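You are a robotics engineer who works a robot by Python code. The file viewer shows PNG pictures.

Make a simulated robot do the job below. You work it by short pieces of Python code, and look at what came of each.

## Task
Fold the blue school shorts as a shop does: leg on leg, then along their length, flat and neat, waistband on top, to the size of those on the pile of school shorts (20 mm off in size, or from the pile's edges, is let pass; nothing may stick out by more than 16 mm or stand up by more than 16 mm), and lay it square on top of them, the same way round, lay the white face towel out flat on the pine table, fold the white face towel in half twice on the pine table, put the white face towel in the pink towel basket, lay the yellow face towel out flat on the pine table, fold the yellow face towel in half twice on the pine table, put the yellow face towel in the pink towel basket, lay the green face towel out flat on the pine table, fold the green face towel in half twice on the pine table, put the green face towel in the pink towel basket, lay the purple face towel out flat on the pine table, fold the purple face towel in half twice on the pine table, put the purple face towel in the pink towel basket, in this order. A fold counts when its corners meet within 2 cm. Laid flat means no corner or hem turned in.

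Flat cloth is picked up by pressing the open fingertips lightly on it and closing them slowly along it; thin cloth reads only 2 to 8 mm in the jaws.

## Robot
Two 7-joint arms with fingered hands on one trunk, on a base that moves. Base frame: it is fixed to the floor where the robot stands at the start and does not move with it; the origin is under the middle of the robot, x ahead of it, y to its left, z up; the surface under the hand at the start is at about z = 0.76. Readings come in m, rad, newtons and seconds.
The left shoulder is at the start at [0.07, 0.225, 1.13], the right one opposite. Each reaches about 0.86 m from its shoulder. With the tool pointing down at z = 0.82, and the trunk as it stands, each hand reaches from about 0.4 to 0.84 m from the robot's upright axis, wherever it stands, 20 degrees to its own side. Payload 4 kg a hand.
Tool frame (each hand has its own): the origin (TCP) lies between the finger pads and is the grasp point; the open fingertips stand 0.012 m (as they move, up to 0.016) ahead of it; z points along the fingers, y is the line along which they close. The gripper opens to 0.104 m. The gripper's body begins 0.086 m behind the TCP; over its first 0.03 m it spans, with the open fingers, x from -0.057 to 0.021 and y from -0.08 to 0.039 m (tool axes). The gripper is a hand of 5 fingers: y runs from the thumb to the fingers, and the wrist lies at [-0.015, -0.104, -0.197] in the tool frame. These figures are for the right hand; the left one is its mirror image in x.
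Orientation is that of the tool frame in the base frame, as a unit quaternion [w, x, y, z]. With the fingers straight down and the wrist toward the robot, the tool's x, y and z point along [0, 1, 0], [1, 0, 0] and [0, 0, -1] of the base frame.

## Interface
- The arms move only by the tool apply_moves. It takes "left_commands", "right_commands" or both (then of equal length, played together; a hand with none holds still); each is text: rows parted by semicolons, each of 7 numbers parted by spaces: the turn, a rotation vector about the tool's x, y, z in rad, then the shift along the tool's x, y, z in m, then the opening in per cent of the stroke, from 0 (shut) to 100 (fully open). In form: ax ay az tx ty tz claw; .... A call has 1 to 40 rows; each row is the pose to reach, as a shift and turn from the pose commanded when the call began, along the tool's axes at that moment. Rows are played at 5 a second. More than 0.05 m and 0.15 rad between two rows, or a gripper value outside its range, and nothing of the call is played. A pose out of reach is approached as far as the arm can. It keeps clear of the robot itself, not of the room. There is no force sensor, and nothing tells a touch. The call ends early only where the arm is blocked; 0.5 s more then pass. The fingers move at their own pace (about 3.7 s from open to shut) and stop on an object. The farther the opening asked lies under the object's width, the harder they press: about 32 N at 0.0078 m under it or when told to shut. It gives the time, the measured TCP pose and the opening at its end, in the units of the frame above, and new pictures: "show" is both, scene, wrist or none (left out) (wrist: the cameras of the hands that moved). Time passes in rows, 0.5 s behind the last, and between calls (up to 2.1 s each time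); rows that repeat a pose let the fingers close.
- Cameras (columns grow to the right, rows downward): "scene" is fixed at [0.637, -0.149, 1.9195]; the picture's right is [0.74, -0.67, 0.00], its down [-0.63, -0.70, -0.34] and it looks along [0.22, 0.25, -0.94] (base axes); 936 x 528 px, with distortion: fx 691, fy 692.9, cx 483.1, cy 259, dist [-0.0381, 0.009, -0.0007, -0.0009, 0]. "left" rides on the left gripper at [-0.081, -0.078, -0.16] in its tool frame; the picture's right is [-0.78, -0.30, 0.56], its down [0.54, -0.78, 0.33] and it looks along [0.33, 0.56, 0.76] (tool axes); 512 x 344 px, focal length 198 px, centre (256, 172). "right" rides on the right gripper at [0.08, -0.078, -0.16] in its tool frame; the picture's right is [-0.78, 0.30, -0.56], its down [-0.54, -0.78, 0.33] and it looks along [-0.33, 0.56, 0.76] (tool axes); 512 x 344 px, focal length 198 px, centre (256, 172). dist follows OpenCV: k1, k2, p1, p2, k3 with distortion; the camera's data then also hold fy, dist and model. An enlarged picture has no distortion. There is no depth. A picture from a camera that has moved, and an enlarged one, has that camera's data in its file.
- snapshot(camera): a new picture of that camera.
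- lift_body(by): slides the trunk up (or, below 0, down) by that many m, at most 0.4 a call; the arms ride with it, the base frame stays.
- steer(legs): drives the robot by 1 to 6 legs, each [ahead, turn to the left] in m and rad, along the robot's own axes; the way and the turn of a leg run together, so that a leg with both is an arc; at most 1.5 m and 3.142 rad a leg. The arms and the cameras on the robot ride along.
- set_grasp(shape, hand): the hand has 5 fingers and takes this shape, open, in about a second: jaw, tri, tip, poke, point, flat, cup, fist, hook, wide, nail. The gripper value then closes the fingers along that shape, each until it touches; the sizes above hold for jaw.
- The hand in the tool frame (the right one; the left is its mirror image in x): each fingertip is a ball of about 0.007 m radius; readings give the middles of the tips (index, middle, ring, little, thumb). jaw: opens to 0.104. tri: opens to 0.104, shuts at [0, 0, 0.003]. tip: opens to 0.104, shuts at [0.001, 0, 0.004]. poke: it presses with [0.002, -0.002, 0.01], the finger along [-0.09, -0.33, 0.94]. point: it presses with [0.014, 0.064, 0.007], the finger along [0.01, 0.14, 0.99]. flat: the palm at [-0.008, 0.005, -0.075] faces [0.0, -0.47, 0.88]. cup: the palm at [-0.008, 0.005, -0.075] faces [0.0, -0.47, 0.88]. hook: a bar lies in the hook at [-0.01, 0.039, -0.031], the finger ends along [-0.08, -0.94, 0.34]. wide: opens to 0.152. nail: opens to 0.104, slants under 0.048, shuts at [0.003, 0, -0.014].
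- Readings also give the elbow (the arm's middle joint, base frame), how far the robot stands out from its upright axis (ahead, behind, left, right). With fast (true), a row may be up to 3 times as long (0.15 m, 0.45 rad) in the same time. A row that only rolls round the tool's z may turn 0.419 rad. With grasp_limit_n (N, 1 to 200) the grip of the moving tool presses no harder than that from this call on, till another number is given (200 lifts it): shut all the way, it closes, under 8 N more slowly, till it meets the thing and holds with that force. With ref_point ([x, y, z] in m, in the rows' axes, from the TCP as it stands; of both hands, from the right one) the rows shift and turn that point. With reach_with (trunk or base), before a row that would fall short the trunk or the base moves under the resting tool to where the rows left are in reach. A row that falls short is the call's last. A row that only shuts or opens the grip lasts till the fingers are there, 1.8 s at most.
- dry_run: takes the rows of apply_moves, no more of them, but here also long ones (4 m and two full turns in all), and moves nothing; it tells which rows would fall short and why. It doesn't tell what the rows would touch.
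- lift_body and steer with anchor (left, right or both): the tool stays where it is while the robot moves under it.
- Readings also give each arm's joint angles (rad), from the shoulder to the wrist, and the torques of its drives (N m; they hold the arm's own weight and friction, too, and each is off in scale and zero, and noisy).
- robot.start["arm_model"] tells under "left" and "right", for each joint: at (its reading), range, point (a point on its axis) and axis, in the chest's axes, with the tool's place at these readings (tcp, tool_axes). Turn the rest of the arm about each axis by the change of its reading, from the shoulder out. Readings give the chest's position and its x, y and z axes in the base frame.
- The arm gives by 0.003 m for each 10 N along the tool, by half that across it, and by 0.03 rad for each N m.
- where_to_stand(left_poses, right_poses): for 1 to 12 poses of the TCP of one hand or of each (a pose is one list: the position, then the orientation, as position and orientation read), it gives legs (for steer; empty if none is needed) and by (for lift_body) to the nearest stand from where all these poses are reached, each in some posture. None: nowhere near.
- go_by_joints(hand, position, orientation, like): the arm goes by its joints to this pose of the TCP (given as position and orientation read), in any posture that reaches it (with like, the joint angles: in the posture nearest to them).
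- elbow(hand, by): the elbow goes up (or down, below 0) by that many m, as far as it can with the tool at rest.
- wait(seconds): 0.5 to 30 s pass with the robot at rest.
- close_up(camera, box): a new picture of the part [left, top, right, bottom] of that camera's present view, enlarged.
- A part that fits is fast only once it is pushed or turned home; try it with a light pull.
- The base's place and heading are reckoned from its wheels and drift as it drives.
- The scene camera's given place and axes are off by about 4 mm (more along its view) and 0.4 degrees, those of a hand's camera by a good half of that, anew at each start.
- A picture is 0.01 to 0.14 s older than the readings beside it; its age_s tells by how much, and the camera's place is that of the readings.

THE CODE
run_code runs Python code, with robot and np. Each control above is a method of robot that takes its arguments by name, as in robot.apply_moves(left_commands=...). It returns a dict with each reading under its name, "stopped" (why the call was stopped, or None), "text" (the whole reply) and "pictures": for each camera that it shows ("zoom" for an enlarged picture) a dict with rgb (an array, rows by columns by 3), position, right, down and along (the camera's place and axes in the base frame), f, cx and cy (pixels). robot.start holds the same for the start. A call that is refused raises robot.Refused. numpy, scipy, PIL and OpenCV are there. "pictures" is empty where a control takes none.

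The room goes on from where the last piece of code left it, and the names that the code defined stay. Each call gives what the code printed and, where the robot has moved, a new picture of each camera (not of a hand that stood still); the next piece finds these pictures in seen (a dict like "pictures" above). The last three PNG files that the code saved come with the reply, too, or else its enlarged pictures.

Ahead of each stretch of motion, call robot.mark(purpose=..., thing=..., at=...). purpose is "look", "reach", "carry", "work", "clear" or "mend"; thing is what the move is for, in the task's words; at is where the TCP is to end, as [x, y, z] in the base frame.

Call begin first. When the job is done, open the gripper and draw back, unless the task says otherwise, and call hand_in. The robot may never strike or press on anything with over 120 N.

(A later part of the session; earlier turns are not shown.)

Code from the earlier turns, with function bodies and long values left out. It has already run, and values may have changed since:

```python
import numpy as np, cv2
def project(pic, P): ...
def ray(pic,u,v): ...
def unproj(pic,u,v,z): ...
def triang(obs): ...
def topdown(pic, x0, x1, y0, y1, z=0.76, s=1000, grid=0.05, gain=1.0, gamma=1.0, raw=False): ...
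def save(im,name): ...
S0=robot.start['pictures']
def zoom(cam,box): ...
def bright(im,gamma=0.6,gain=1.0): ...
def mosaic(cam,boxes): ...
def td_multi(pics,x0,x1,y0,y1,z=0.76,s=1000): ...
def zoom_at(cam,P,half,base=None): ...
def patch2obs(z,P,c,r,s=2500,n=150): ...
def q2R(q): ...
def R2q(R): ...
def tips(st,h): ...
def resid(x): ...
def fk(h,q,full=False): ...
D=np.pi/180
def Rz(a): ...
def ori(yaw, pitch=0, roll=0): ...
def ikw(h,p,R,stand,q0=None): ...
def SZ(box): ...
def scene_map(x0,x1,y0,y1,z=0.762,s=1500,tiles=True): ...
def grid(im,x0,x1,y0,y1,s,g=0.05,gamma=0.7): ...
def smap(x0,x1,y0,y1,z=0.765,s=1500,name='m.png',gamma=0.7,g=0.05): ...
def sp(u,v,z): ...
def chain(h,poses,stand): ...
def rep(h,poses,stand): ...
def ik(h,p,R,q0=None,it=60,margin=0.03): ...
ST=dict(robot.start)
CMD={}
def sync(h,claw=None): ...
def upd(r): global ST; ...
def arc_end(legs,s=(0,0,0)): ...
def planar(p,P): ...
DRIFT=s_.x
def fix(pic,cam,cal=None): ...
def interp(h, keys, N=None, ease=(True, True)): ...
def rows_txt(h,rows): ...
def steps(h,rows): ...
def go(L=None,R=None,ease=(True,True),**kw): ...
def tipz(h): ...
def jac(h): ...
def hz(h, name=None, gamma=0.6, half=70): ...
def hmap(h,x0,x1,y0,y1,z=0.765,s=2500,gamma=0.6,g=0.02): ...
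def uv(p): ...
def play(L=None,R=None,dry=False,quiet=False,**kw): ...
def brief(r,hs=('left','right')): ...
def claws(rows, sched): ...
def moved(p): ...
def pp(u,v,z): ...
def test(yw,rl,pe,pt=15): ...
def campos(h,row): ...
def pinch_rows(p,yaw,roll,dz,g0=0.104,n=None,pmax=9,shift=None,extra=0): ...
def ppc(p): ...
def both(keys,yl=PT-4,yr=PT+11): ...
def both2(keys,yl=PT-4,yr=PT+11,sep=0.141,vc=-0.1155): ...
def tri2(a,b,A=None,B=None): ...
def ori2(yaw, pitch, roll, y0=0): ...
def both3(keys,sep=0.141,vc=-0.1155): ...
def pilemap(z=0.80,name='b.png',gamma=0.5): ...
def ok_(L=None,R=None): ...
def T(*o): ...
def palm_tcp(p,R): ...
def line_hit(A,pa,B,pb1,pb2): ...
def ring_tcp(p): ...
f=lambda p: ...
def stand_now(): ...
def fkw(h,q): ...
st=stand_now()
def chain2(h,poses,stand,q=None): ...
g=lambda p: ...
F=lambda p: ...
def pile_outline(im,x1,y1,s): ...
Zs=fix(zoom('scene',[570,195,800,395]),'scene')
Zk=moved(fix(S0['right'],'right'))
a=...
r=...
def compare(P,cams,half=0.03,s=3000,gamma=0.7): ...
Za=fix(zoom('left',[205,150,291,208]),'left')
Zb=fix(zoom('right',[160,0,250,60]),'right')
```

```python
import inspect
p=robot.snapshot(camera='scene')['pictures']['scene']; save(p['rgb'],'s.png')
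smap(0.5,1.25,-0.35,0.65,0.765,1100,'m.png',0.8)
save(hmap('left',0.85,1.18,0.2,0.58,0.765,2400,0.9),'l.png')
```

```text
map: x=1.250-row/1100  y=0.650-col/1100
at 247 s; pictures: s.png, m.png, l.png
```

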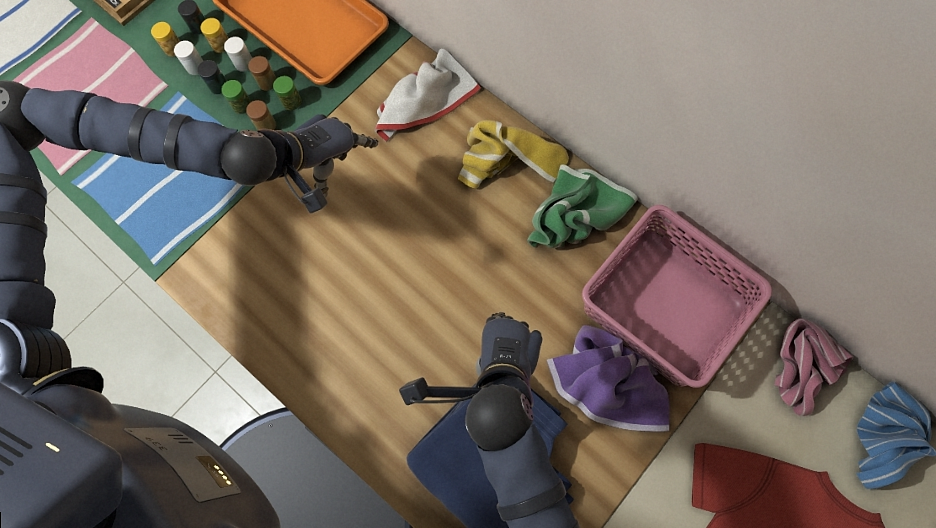

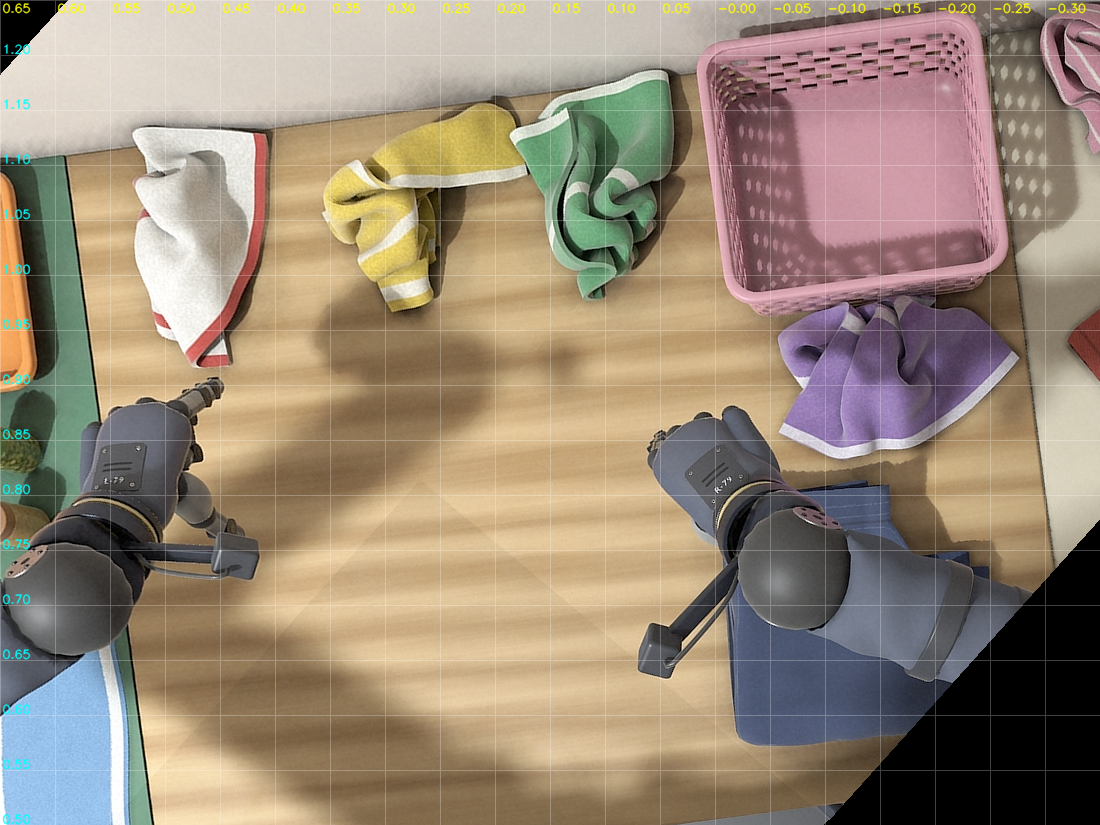

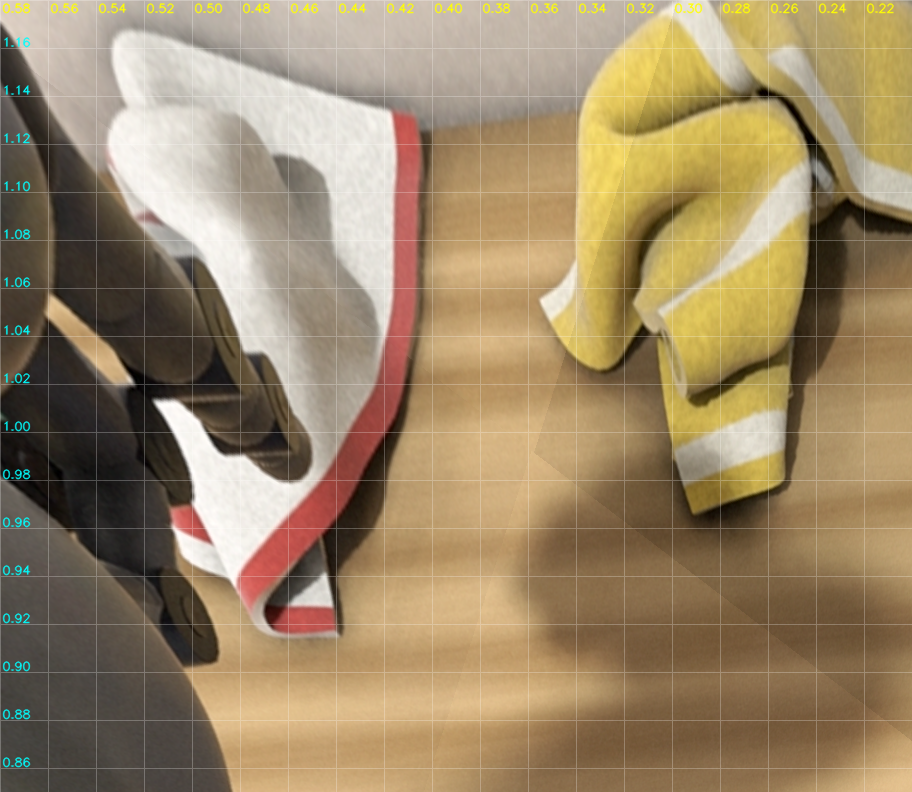

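```python
pl=fix(robot.snapshot(camera='left')['pictures']['left'],'left')
uv=project(pl,np.array([[0.93,0.46,0.77]]))[0]; print(uv)
zl=zoom('left',[uv[0]-60,uv[1]-45,uv[0]+60,uv[1]+36]); save(bright(zl['rgb'],0.8),'a.png'); zl=fix(zl,'left')
zs=zoom('scene',[350,40,506,150]); save(zs['rgb'],'b.png'); zs=fix(zs,'scene')
pr=fix(robot.snapshot(camera='right')['pictures']['right'],'right')
uv=project(pr,np.array([[0.98,0.46,0.77]]))[0]; print(uv)
zr=zoom('right',[max(0,uv[0]-60),max(0,uv[1]-40),max(0,uv[0]-60)+120,max(0,uv[1]-40)+80]); save(bright(zr['rgb'],0.8),'c.png'); zr=fix(zr,'right')
print(zl['rgb'].shape,zs['rgb'].shape,zr['rgb'].shape)
```

```text
[251.7801 188.2516]
[198.0765  17.6024]
(344, 512, 3) (526, 936, 3) (344, 512, 3)
at 250 s; pictures: a.png, b.png, c.png
```

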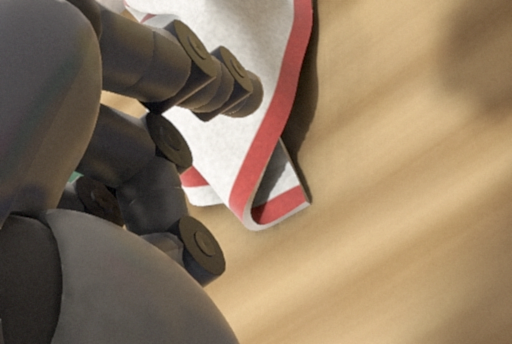

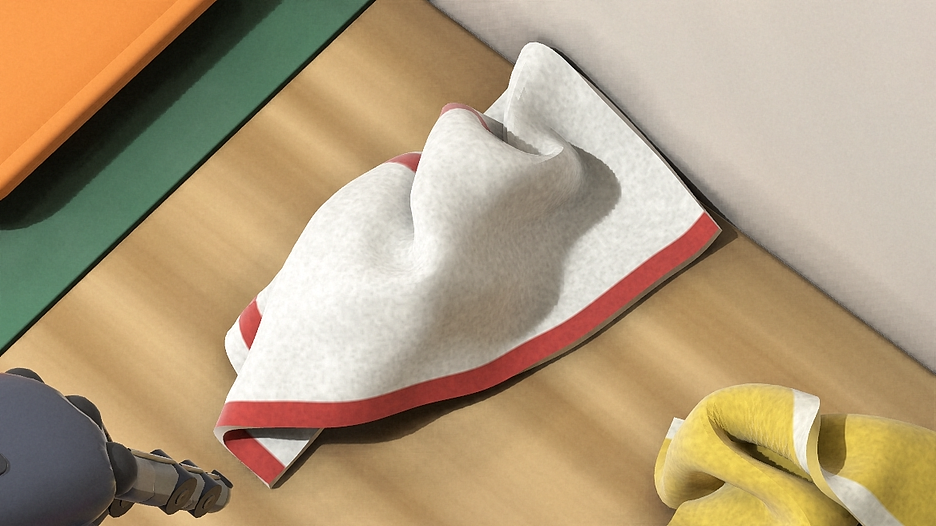

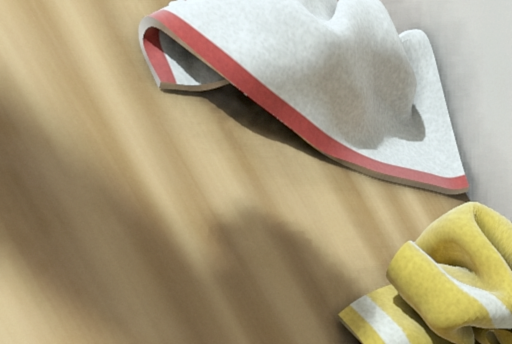

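```python
print('B',T((zl,310,201),(zs,273,484),(zr,161,84)))
print('B hem inner',T((zl,301,185),(zs,287,469),(zr,177,84)))
print('A',T((zs,721,231),(zr,467,188)))
print('arch', T((zl,236,210),(zs,218,428),(zr,141,22)))
for (u,v) in [(322,428),(300,421),(400,412),(500,384),(600,316),(273,485),(225,445),(225,350),(250,320)]:
    print((u,v),[unproj(zs,u,v,z).round(4) for z in (0.765,0.785)])
tipz('left')
print(CMD['left'][0], CMD['right'][0])
```

```text
B [0.9176 0.4407 0.7635] pile-frame [0.381  0.4352 0.7635] res 0.0021
B hem inner [0.9261 0.4416 0.7653] pile-frame [0.3895 0.4354 0.7653] res 0.0015
A [1.1257 0.408  0.7674] pile-frame [0.5858 0.3862 0.7674] res 0.0013
arch [0.9152 0.467  0.7791] pile-frame [0.3806 0.4616 0.7791] res 0.0049
(322, 428) [array([0.9496, 0.447 , 0.765 ]), array([0.9441, 0.4365, 0.785 ])]
(300, 421) [array([0.9451, 0.4553, 0.765 ]), array([0.9397, 0.4447, 0.785 ])]
(400, 412) [array([0.9772, 0.4317, 0.765 ]), array([0.9712, 0.4215, 0.785 ])]
(500, 384) [array([1.015 , 0.4147, 0.765 ]), array([1.0083, 0.4048, 0.785 ])]
(600, 316) [array([1.065 , 0.4113, 0.765 ]), array([1.0575, 0.4015, 0.785 ])]
(273, 485) [array([0.919 , 0.4403, 0.765 ]), array([0.914, 0.43 , 0.785])]
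(225, 445) [array([0.9162, 0.4669, 0.765 ]), array([0.9113, 0.4561, 0.785 ])]
(225, 350) [array([0.9434, 0.5003, 0.765 ]), array([0.938 , 0.4889, 0.785 ])]
(250, 320) [array([0.9595, 0.5043, 0.765 ]), array([0.9538, 0.4928, 0.785 ])]
   left tips [[0.8668, 0.3784, 0.905], [0.7991, 0.3825, 0.9476], [0.7947, 0.3977, 0.9544], [0.7489, 0.3683, 0.8942]]
[0.8082 0.3743 0.901 ] [ 0.7695 -0.026   0.9504]
at 250 s; pictures: none, as the robot has not moved
```

```python
DRIFT[0]-=0.0015; DRIFT[1]-=0.0005
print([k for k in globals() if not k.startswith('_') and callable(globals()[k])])
for yaw,pit,roll in [(-55,8,15),(-55,8,5),(-45,8,15),(-55,8,25)]:
    R_=ori(yaw,pit,roll)
    L=interp('left',[(10,(0.921,0.470,0.83),R_,30),(14,(0.927,0.475,0.775),R_,30),(18,(0.90,0.465,0.82),R_,0),(28,(0.66,0.42,0.82),ori(-35,0,0),0)])
    print(yaw,pit,roll,ok_(L))
print(ST['left_fingertips'],ST['right_fingertips'])
```

```text
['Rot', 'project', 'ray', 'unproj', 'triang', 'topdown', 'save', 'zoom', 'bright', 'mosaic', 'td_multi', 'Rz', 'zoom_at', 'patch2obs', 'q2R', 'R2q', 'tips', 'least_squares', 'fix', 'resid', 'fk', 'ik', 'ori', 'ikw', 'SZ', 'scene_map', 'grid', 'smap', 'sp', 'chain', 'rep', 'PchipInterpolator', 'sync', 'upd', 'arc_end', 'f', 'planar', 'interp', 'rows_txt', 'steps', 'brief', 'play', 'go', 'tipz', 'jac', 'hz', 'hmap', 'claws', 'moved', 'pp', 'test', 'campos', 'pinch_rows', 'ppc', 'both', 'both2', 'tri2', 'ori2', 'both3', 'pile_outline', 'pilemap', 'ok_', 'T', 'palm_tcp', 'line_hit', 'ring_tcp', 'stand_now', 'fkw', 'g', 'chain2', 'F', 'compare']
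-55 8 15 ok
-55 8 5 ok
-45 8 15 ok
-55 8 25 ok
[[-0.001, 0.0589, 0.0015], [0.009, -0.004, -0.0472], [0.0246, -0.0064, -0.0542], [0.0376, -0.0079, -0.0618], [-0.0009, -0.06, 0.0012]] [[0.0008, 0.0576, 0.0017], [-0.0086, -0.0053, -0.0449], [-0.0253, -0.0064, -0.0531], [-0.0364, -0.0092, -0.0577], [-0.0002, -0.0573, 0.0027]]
at 253 s; pictures: scene
```

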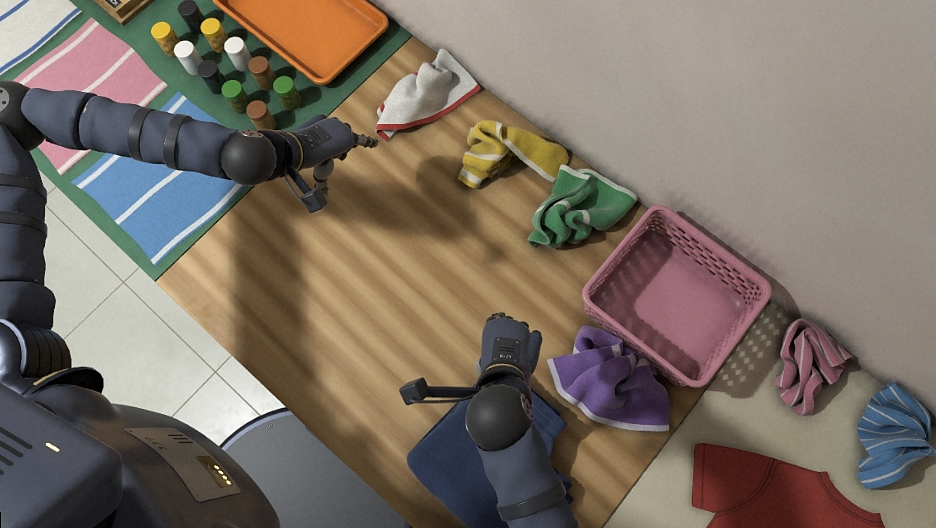

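```python
robot.mark(purpose='reach',thing='white face towel',at=[0.927,0.475,0.776])
R_=ori(-55,8,12)
L=claws(interp('left',[(7,(0.895,0.452,0.86),ori(-40,8,10),None),(13,(0.923,0.473,0.812),R_,None)]),{0:30})
play(L); tipz('left'); print(ST['left_fingertips'],ST['left_finger_gap'])
save(hz('left',gamma=0.8,half=60),'a.png')
zs=zoom('scene',[330,50,486,170]); save(zs['rgb'],'b.png')
```

```text
Traceback (most recent call last):
  File "code102", line 4, in <module>
    play(L); tipz('left'); print(ST['left_fingertips'],ST['left_finger_gap'])
    ~~~~^^^
  File "code29", line 12, in play
    else: assert a<0.0499*lim and b<0.1499*lim,(h,a,b)
                 ^^^^^^^^^^^^^^^^^^^^^^^^^^^^^
AssertionError: ('left', np.float64(0.023786096628802655), 0.15658003747265475)
at 253 s; pictures: none, as the robot has not moved
```

```python
L=claws(interp('left',[(8,(0.895,0.452,0.86),ori(-37,8,10),None),(14,(0.923,0.473,0.812),R_,None)]),{0:30})
play(L); tipz('left'); print(ST['left_fingertips'],ST['left_finger_gap'])
save(hz('left',gamma=0.8,half=60),'a.png')
zs=zoom('scene',[330,50,486,170]); save(zs['rgb'],'b.png')
```

```text
t 258.5 stopped: None chest z 1.1287 
   left [0.9229 0.473  0.8117] err [-0.1  0.  -0.3] rot 0.004 gap 0.0321 q [ 1.3   0.73 -1.51  0.94  2.17 -0.81 -1.33]
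   left tips [[0.9362, 0.4536, 0.811], [0.9163, 0.4812, 0.8587], [0.9257, 0.492, 0.8684], [0.9097, 0.4927, 0.806]]
[[-0.0004, 0.0232, 0.0039], [0.009, -0.004, -0.0472], [0.0246, -0.0064, -0.0542], [0.0365, -0.0081, -0.0616], [-0.0006, -0.0243, 0.0023]] 0.0321
at 259 s; pictures: scene, left, a.png, b.png
```

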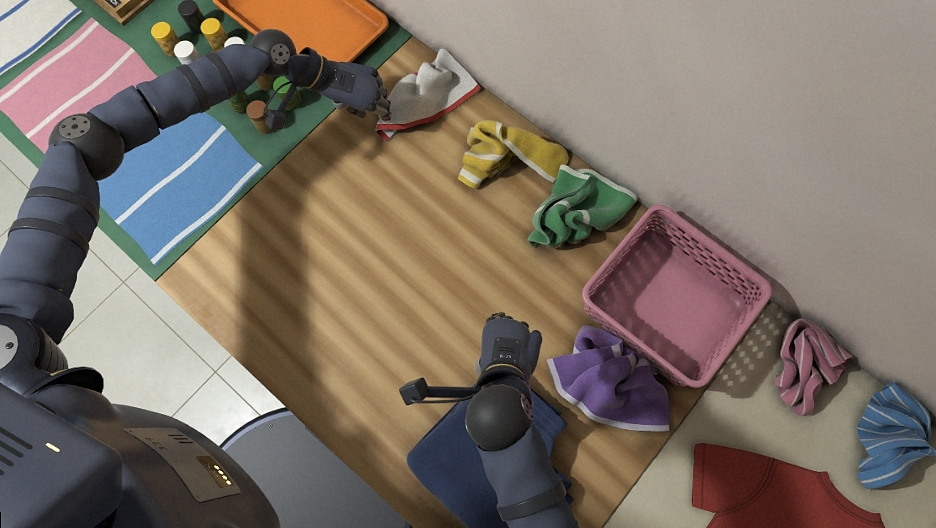

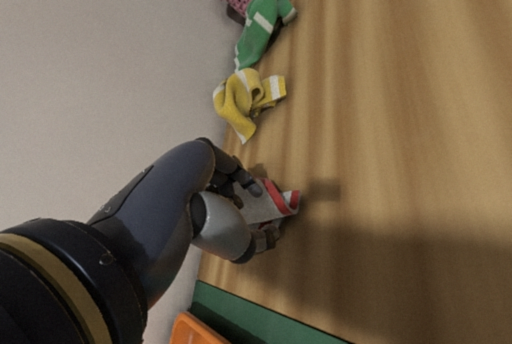

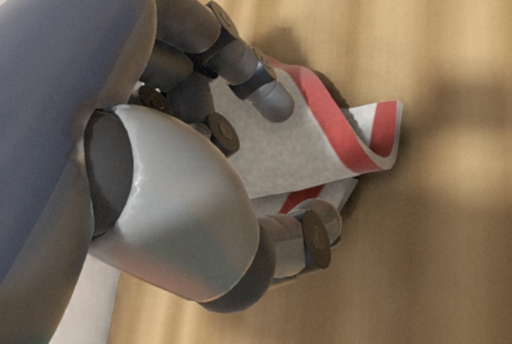

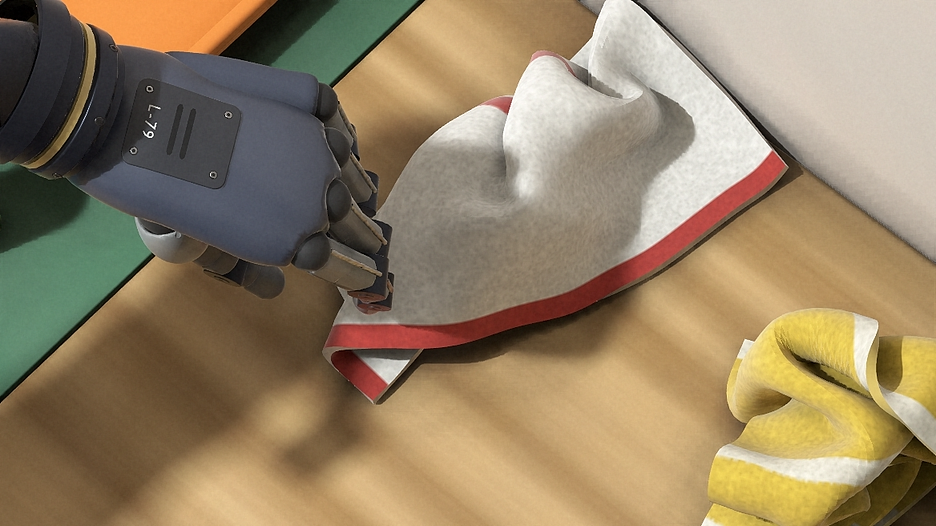

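```python
z2=zoom('left',[250,165,324,235]); save(bright(z2['rgb'],0.7),'a.png'); z2=fix(z2,'left'); print(z2['rgb'].shape)
save(hmap('left',0.89,0.99,0.41,0.53,0.765,7000,0.7,0.01),'b.png')
save(hmap('left',0.89,0.99,0.41,0.53,0.785,7000,0.7,0.01),'c.png')
```

```text
(344, 512, 3)
at 259 s; pictures: a.png, b.png, c.png
```

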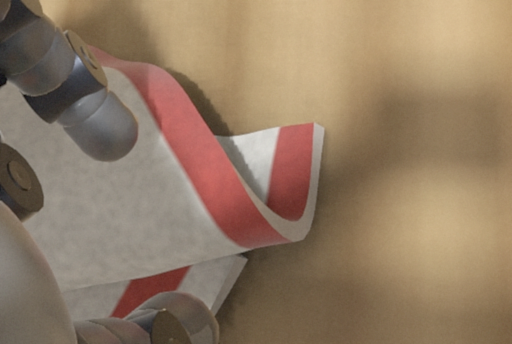

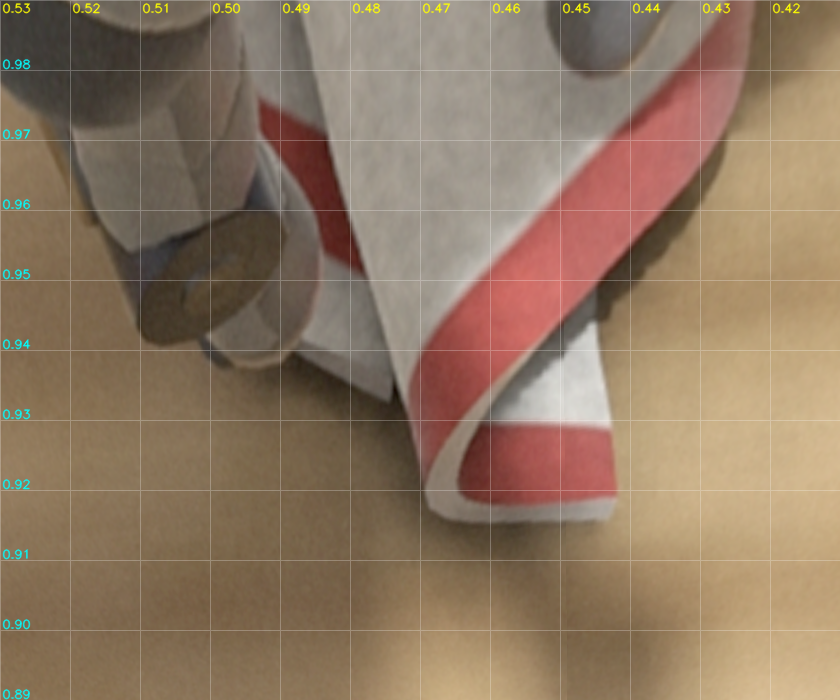

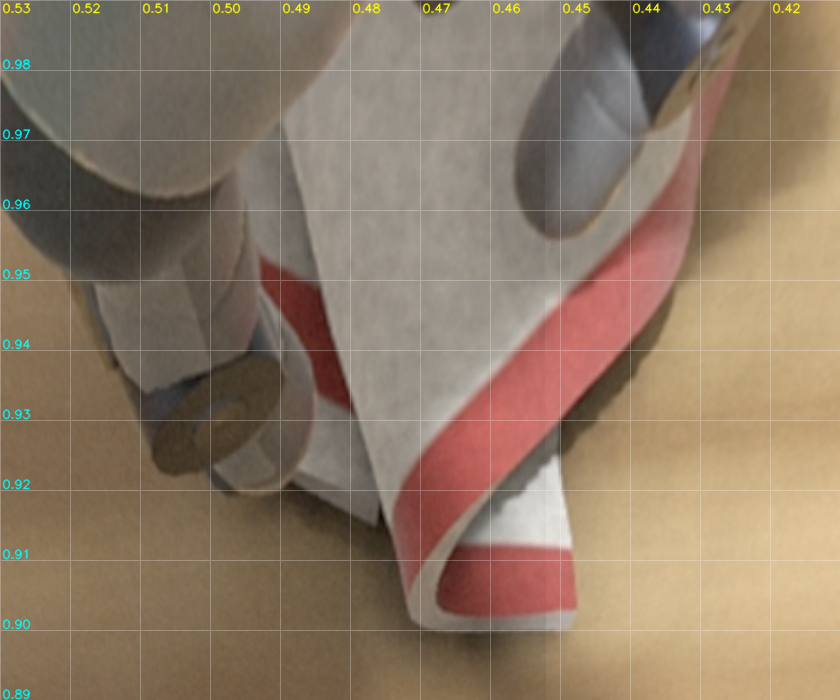

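```python
robot.mark(purpose='reach',thing='white face towel',at=[0.930,0.468,0.778])
L=interp('left',[(4,(0.926,0.4735,0.778),R_,None),(5,None,None,None),(11,(0.930,0.468,0.7785),ori(-55,10,12),None),(12,None,None,None)])
L=claws(L,{4:0})
play(L,grasp_limit_n=12); tipz('left'); print(ST['left_finger_gap'])
z2=zoom('left',[200,160,319,240]); save(bright(z2['rgb'],0.7),'a.png')
zs=zoom('scene',[330,50,486,170]); save(zs['rgb'],'b.png')
```

```text
t 262.5 stopped: None chest z 1.1288 
   left [0.93   0.4681 0.7788] err [0.  0.1 0.3] rot 0.004 gap 0.0000 q [ 1.23  0.67 -1.47  0.83  2.24 -0.8  -1.47]
   left tips [[0.9338, 0.4626, 0.7751], [0.9194, 0.4764, 0.8358], [0.9302, 0.4887, 0.8446], [0.9257, 0.4758, 0.7733]]
0.0
at 262 s; pictures: scene, left, a.png, b.png
```

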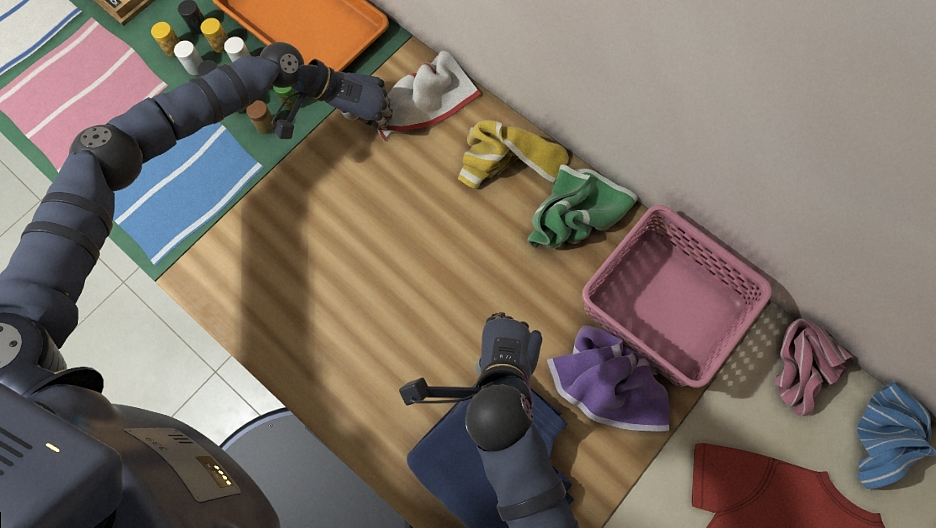

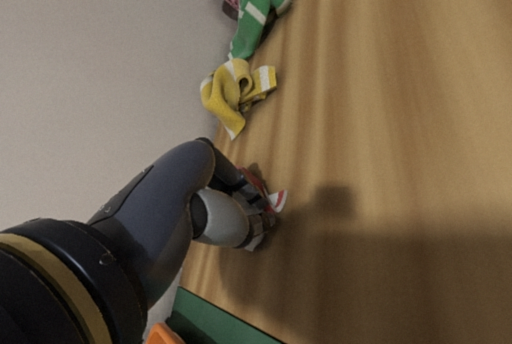

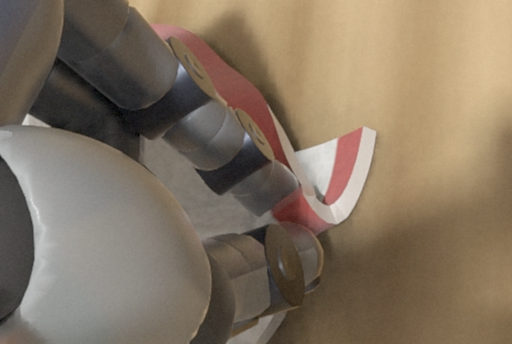

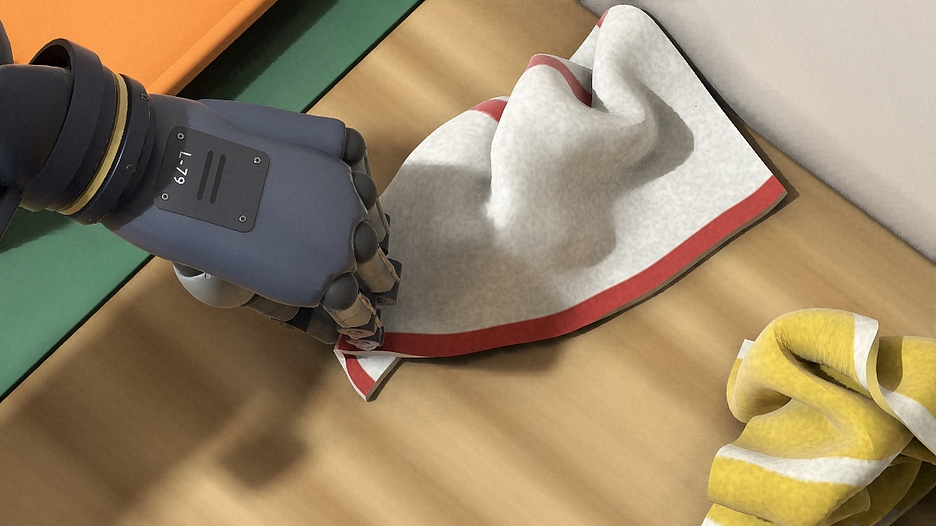

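```python
z2=zoom('left',[245,185,305,225]); save(bright(z2['rgb'],0.6),'a.png')
pr=fix(robot.snapshot(camera='right')['pictures']['right'],'right')
uv=project(pr,np.array([[0.93,0.468,0.775]]))[0]; print(uv)
zr=zoom('right',[max(0,uv[0]-40),max(0,uv[1]-27),max(0,uv[0]-40)+80,max(0,uv[1]-27)+54]); save(bright(zr['rgb'],0.7),'c.png')
```

```text
[178.6421   7.8321]
at 262 s; pictures: a.png, c.png
```

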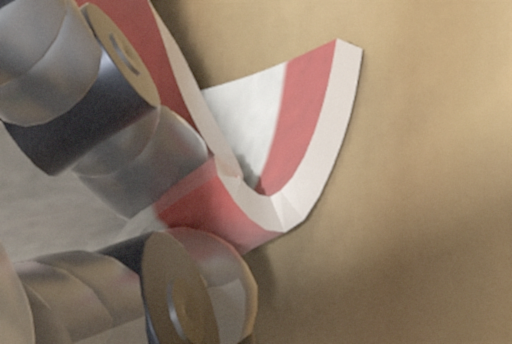

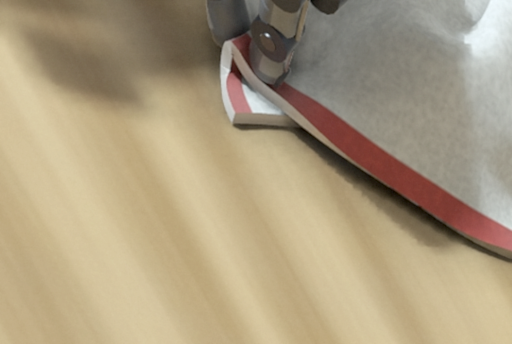

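```python
robot.mark(purpose='work',thing='white face towel',at=[0.905,0.462,0.83])
go([(5,(0.905,0.462,0.83),ori(-55,10,12),0)]); print(ST['left_finger_gap'])
z2=zoom('left',[200,160,319,240]); save(bright(z2['rgb'],0.7),'a.png')
zs=zoom('scene',[330,50,486,170]); save(zs['rgb'],'b.png')
uv=project(pr,np.array([[0.93,0.468,0.775]]))[0]
zr=zoom('right',[100,0,250,100]); save(bright(zr['rgb'],0.7),'c.png')
```

```text
t 263.9 stopped: None chest z 1.1291 
   left [0.9049 0.4621 0.8299] err [-0.1  0.1 -0.1] rot 0.005 gap 0.0000 q [ 1.33  0.82 -1.55  1.12  2.18 -0.75 -1.27]
0.0
at 264 s; pictures: scene, left, a.png, b.png, c.png
```

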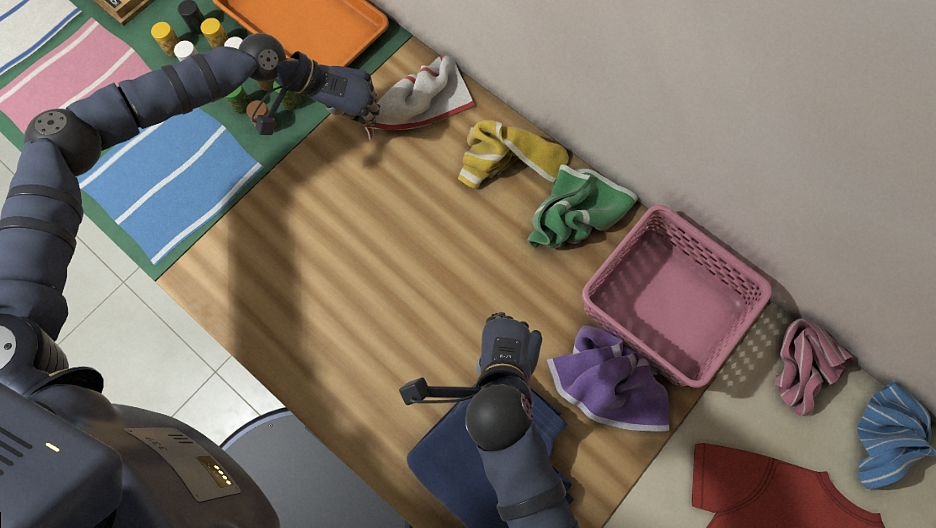

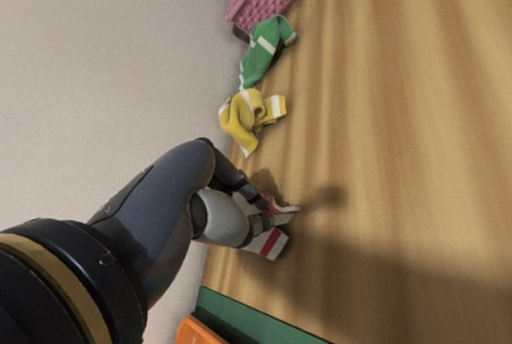

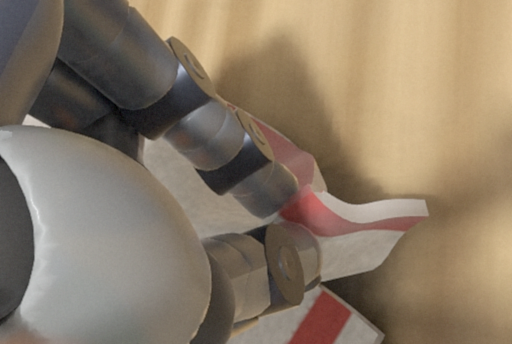

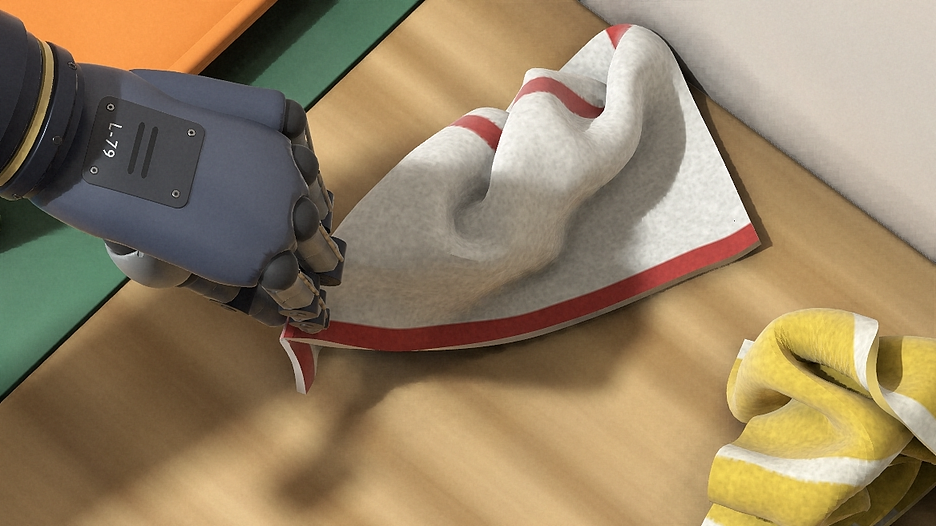

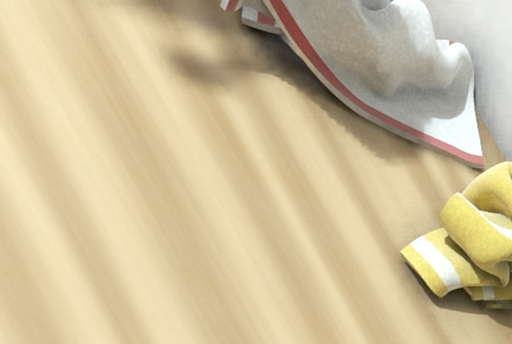

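```python
robot.mark(purpose='work',thing='white face towel',at=[0.675,0.425,0.835])
L=interp('left',[(6,(0.80,0.425,0.835),ori(-55,8,6),0),(14,(0.675,0.425,0.835),ori(-55,5,0),0)],16)
R=claws(interp('right',[(7,(0.80,0.10,0.925),ori(58,0,-6),None),(16,(0.845,0.29,0.87),ori(75,0,-12),None)]),{0:32})
play(L,R); tipz('right'); print(ST['right_fingertips'],ST['right_finger_gap'])
zs=zoom('scene',[230,80,480,260]); save(zs['rgb'],'b.png')
save(hmap('right',0.66,0.98,0.28,0.56,0.765,2600,0.8,0.02),'a.png')
```

```text
t 267.9 stopped: None chest z 1.129 
   left [0.6749 0.4251 0.8349] err [-0.1  0.1 -0.1] rot 0.006 gap 0.0000 q [ 1.39  1.37 -1.71  1.98  1.92 -0.68 -0.78]
   right [0.8449 0.2902 0.8696] err [-0.1  0.2 -0.4] rot 0.007 gap 0.0300 q [ 1.33  0.15 -1.42  1.36  1.09 -0.99  0.03]
   right tips [[0.852, 0.3133, 0.8663], [0.8427, 0.2867, 0.9175], [0.856, 0.2797, 0.9278], [0.8391, 0.2658, 0.8664]]
[[-0.0001, 0.0242, 0.0034], [-0.0085, -0.004, -0.0472], [-0.025, -0.0073, -0.0542], [-0.0366, -0.0074, -0.0605], [-0.0002, -0.0251, 0.0033]] 0.03
at 268 s; pictures: scene, right, left, b.png, a.png
```

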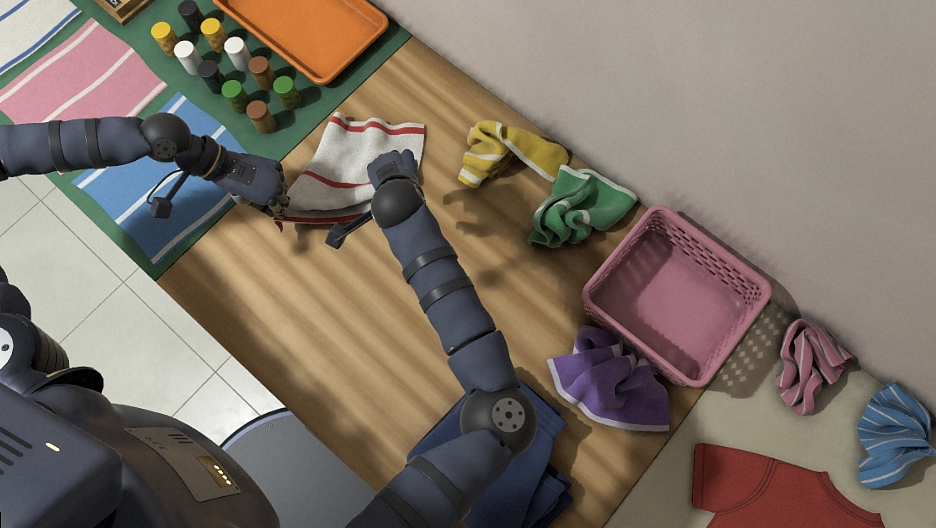

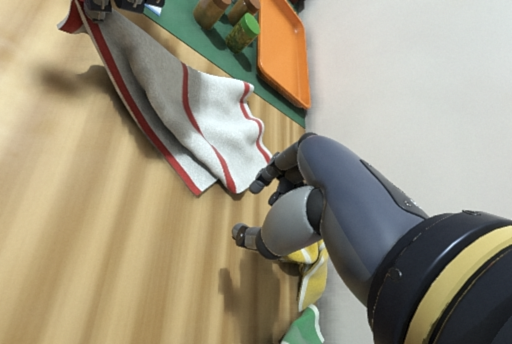

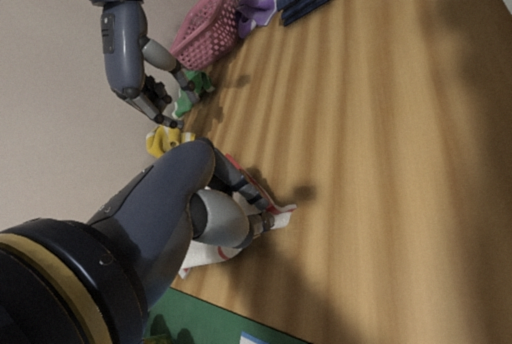

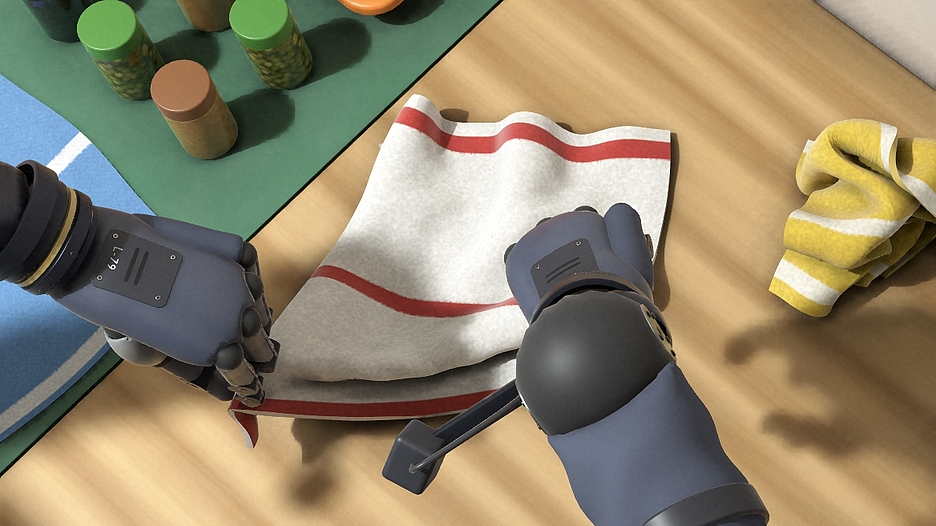

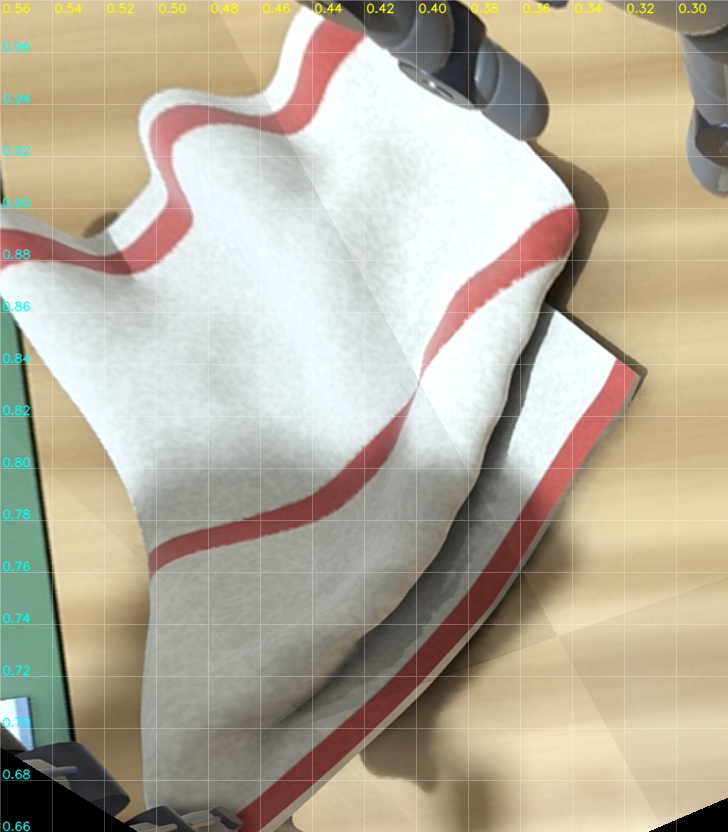

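```python
save(hmap('right',0.79,0.89,0.27,0.39,0.765,7000,1.0,0.01),'a.png')
print(ST["left joints allow a turn about the tool's z of"],ST["right joints allow a turn about the tool's z of"])
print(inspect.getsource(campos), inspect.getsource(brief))
```

```text
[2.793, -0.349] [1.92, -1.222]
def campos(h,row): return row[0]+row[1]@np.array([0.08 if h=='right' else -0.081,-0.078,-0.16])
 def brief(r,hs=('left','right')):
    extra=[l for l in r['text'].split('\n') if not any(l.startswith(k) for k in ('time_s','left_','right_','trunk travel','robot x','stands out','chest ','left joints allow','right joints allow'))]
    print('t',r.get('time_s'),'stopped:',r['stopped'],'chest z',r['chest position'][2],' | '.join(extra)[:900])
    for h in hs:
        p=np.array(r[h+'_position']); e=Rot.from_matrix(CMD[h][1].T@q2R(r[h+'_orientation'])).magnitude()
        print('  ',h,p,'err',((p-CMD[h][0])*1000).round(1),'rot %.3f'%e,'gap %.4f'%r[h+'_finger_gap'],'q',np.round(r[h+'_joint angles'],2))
at 268 s; pictures: a.png
```

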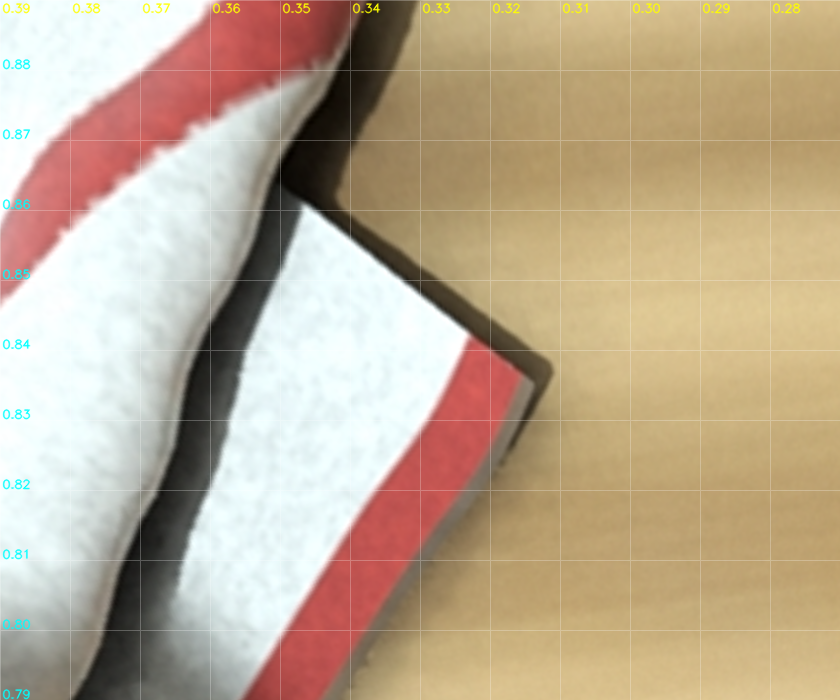

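```python
ZT=0.7612
def zt(g): return np.interp(g,[0,0.03,0.104],[0.0045,0.0034,0.002])
def tcp_for(P,R,g,finger):
    s=g+0.017
    return np.array(P,float)-R@np.array([0,(s/2 if finger=='index' else -s/2),zt(g)])
def edge_pose(xy,yaw,roll,inner,t,g,press=0.001,pmax=9,up=0.0):
    s=g+0.017; dz=max(t-press,0)
    pit=min(pmax,np.degrees(np.arcsin(min(1,dz/s)))); R=ori(yaw,pit if inner=='index' else -pit,roll)
    return tcp_for([xy[0],xy[1],ZT+0.007+dz+up],R,g,inner),R
def edge_rows(xy,yaw,roll,inner='index',t=0.004,g0=0.032,give=0.003,extra=1,**kw):
    n=int(np.ceil(g0/0.0058))+extra; out=[]; d=np.array([np.cos(yaw*D),np.sin(yaw*D)])*(1 if inner=='index' else -1)
    for i in range(1,n+1):
        g=max(0.002,g0-0.029*(0.2*i+0.05))
        p,R=edge_pose(np.array(xy)-d*give*(1-g/g0),yaw,roll,inner,t,g,**kw); out.append((p,R,0))
    return out
xyA=(0.8375,0.3425)
p0,R0_=edge_pose(xyA,70,-12,'index',0.004,0.032); print(p0)
robot.mark(purpose='reach',thing='white face towel',at=p0.round(3).tolist())
R=interp('right',[(4,p0+[0,-0.006,0.03],R0_,None),(7,p0,R0_,None)])
play(None,R); tipz('right')
save(hz('right',gamma=0.8,half=45),'a.png')
```

```text
[0.8287 0.3195 0.773 ]
t 269.6 stopped: None chest z 1.129 
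   right [0.8286 0.3196 0.7743] err [-0.1  0.1  1.3] rot 0.002 gap 0.0302 q [ 1.14  0.07 -1.48  1.27  0.82 -0.83  0.19]
   right tips [[0.8374, 0.3423, 0.7724], [0.8249, 0.3137, 0.8219], [0.8375, 0.3052, 0.832], [0.8217, 0.2953, 0.7696]]
at 270 s; pictures: scene, right, a.png
```

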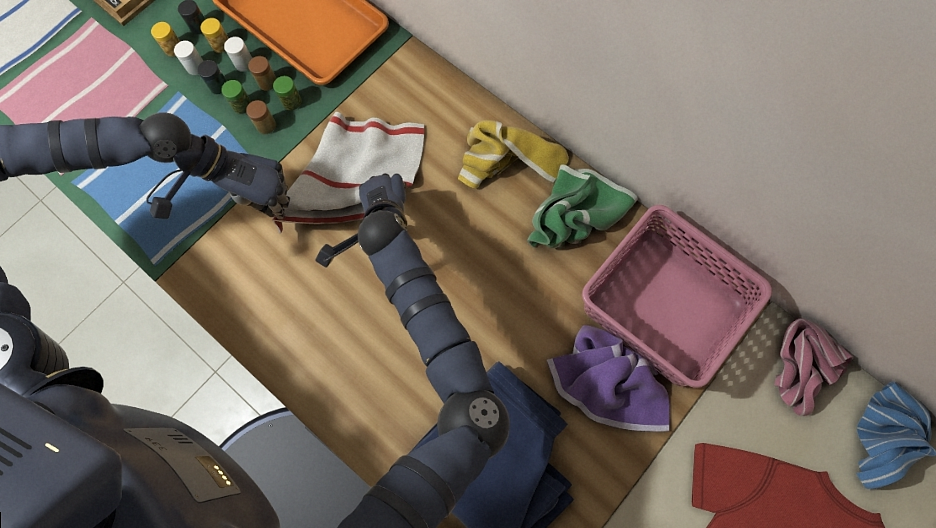

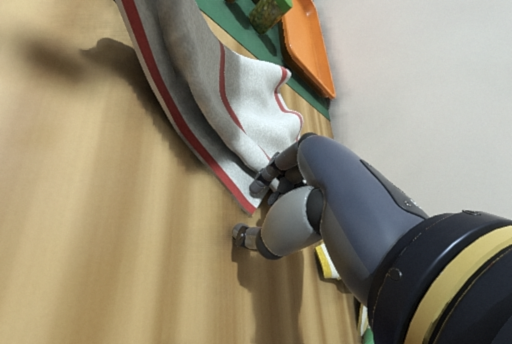

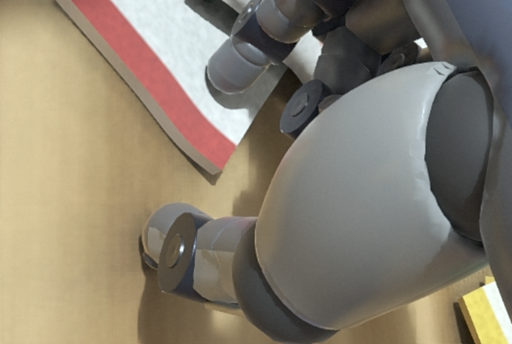

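```python
play(None,edge_rows(xyA,70,-12,up=0.0007)); tipz('right')
save(hz('right',gamma=0.8,half=35),'a.png')
pl=fix(robot.snapshot(camera='left')['pictures']['left'],'left')
uv=project(pl,np.array([[0.835,0.33,0.775]]))[0]
save(bright(zoom('left',[uv[0]-40,uv[1]-27,uv[0]+40,uv[1]+27])['rgb'],0.7),'b.png')
```

```text
t 271.5 stopped: None chest z 1.1289 
   right [0.8323 0.3301 0.7751] err [-0.2 -0.5  0.4] rot 0.005 gap 0.0000 q [ 1.12  0.09 -1.48  1.28  0.78 -0.72  0.21]
   right tips [[0.8326, 0.3344, 0.7718], [0.8273, 0.3199, 0.8219], [0.8398, 0.3107, 0.8315], [0.8327, 0.3245, 0.7701]]
at 272 s; pictures: scene, right, a.png, b.png
```

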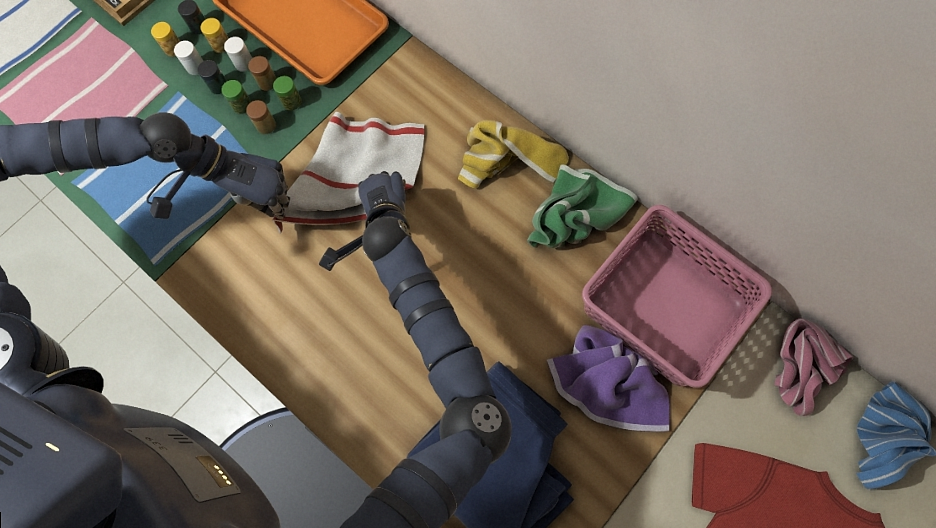

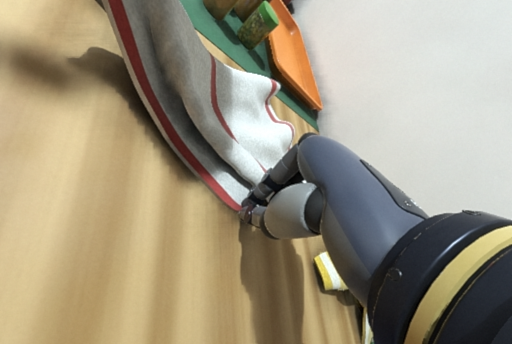

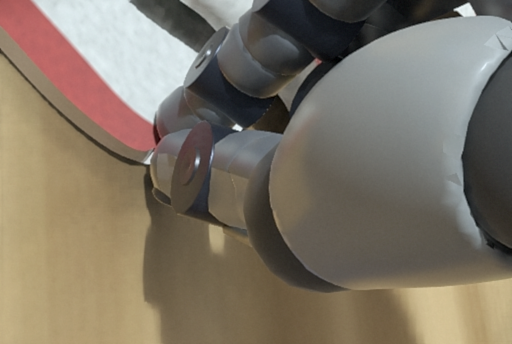

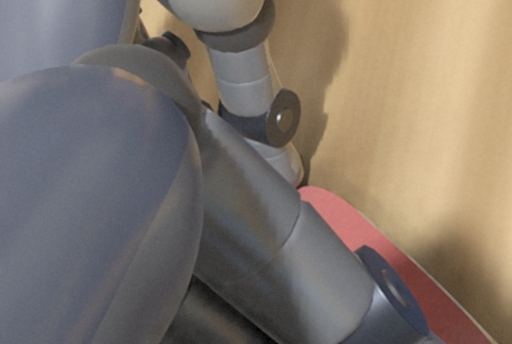

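```python
print(ST['right_fingertips'])
robot.mark(purpose='work',thing='white face towel',at=[0.83,0.315,0.805])
go(None,[(4,(0.83,0.318,0.805),ori(62,9,-12),0)]); tipz('right'); print(ST['right_fingertips'])
save(hz('right',gamma=0.8,half=45),'a.png')
```

```text
[[0.0019, 0.0036, 0.0036], [-0.0085, -0.004, -0.0472], [-0.025, -0.0073, -0.0542], [-0.0372, -0.0079, -0.0619], [-0.0012, -0.0059, 0.0045]]
t 272.9 stopped: None chest z 1.1289 
   right [0.8308 0.3178 0.8043] err [ 0.8 -0.2 -0.7] rot 0.003 gap 0.0000 q [ 1.13  0.12 -1.43  1.4   0.63 -0.88  0.41]
   right tips [[0.8322, 0.3231, 0.801], [0.8226, 0.3095, 0.8601], [0.8345, 0.2981, 0.8696], [0.8311, 0.312, 0.7997]]
[[0.0019, 0.0048, 0.0038], [-0.0082, -0.0025, -0.0564], [-0.0257, -0.006, -0.063], [-0.0368, -0.0067, -0.068], [-0.002, -0.0057, 0.0043]]
at 273 s; pictures: scene, right, a.png
```

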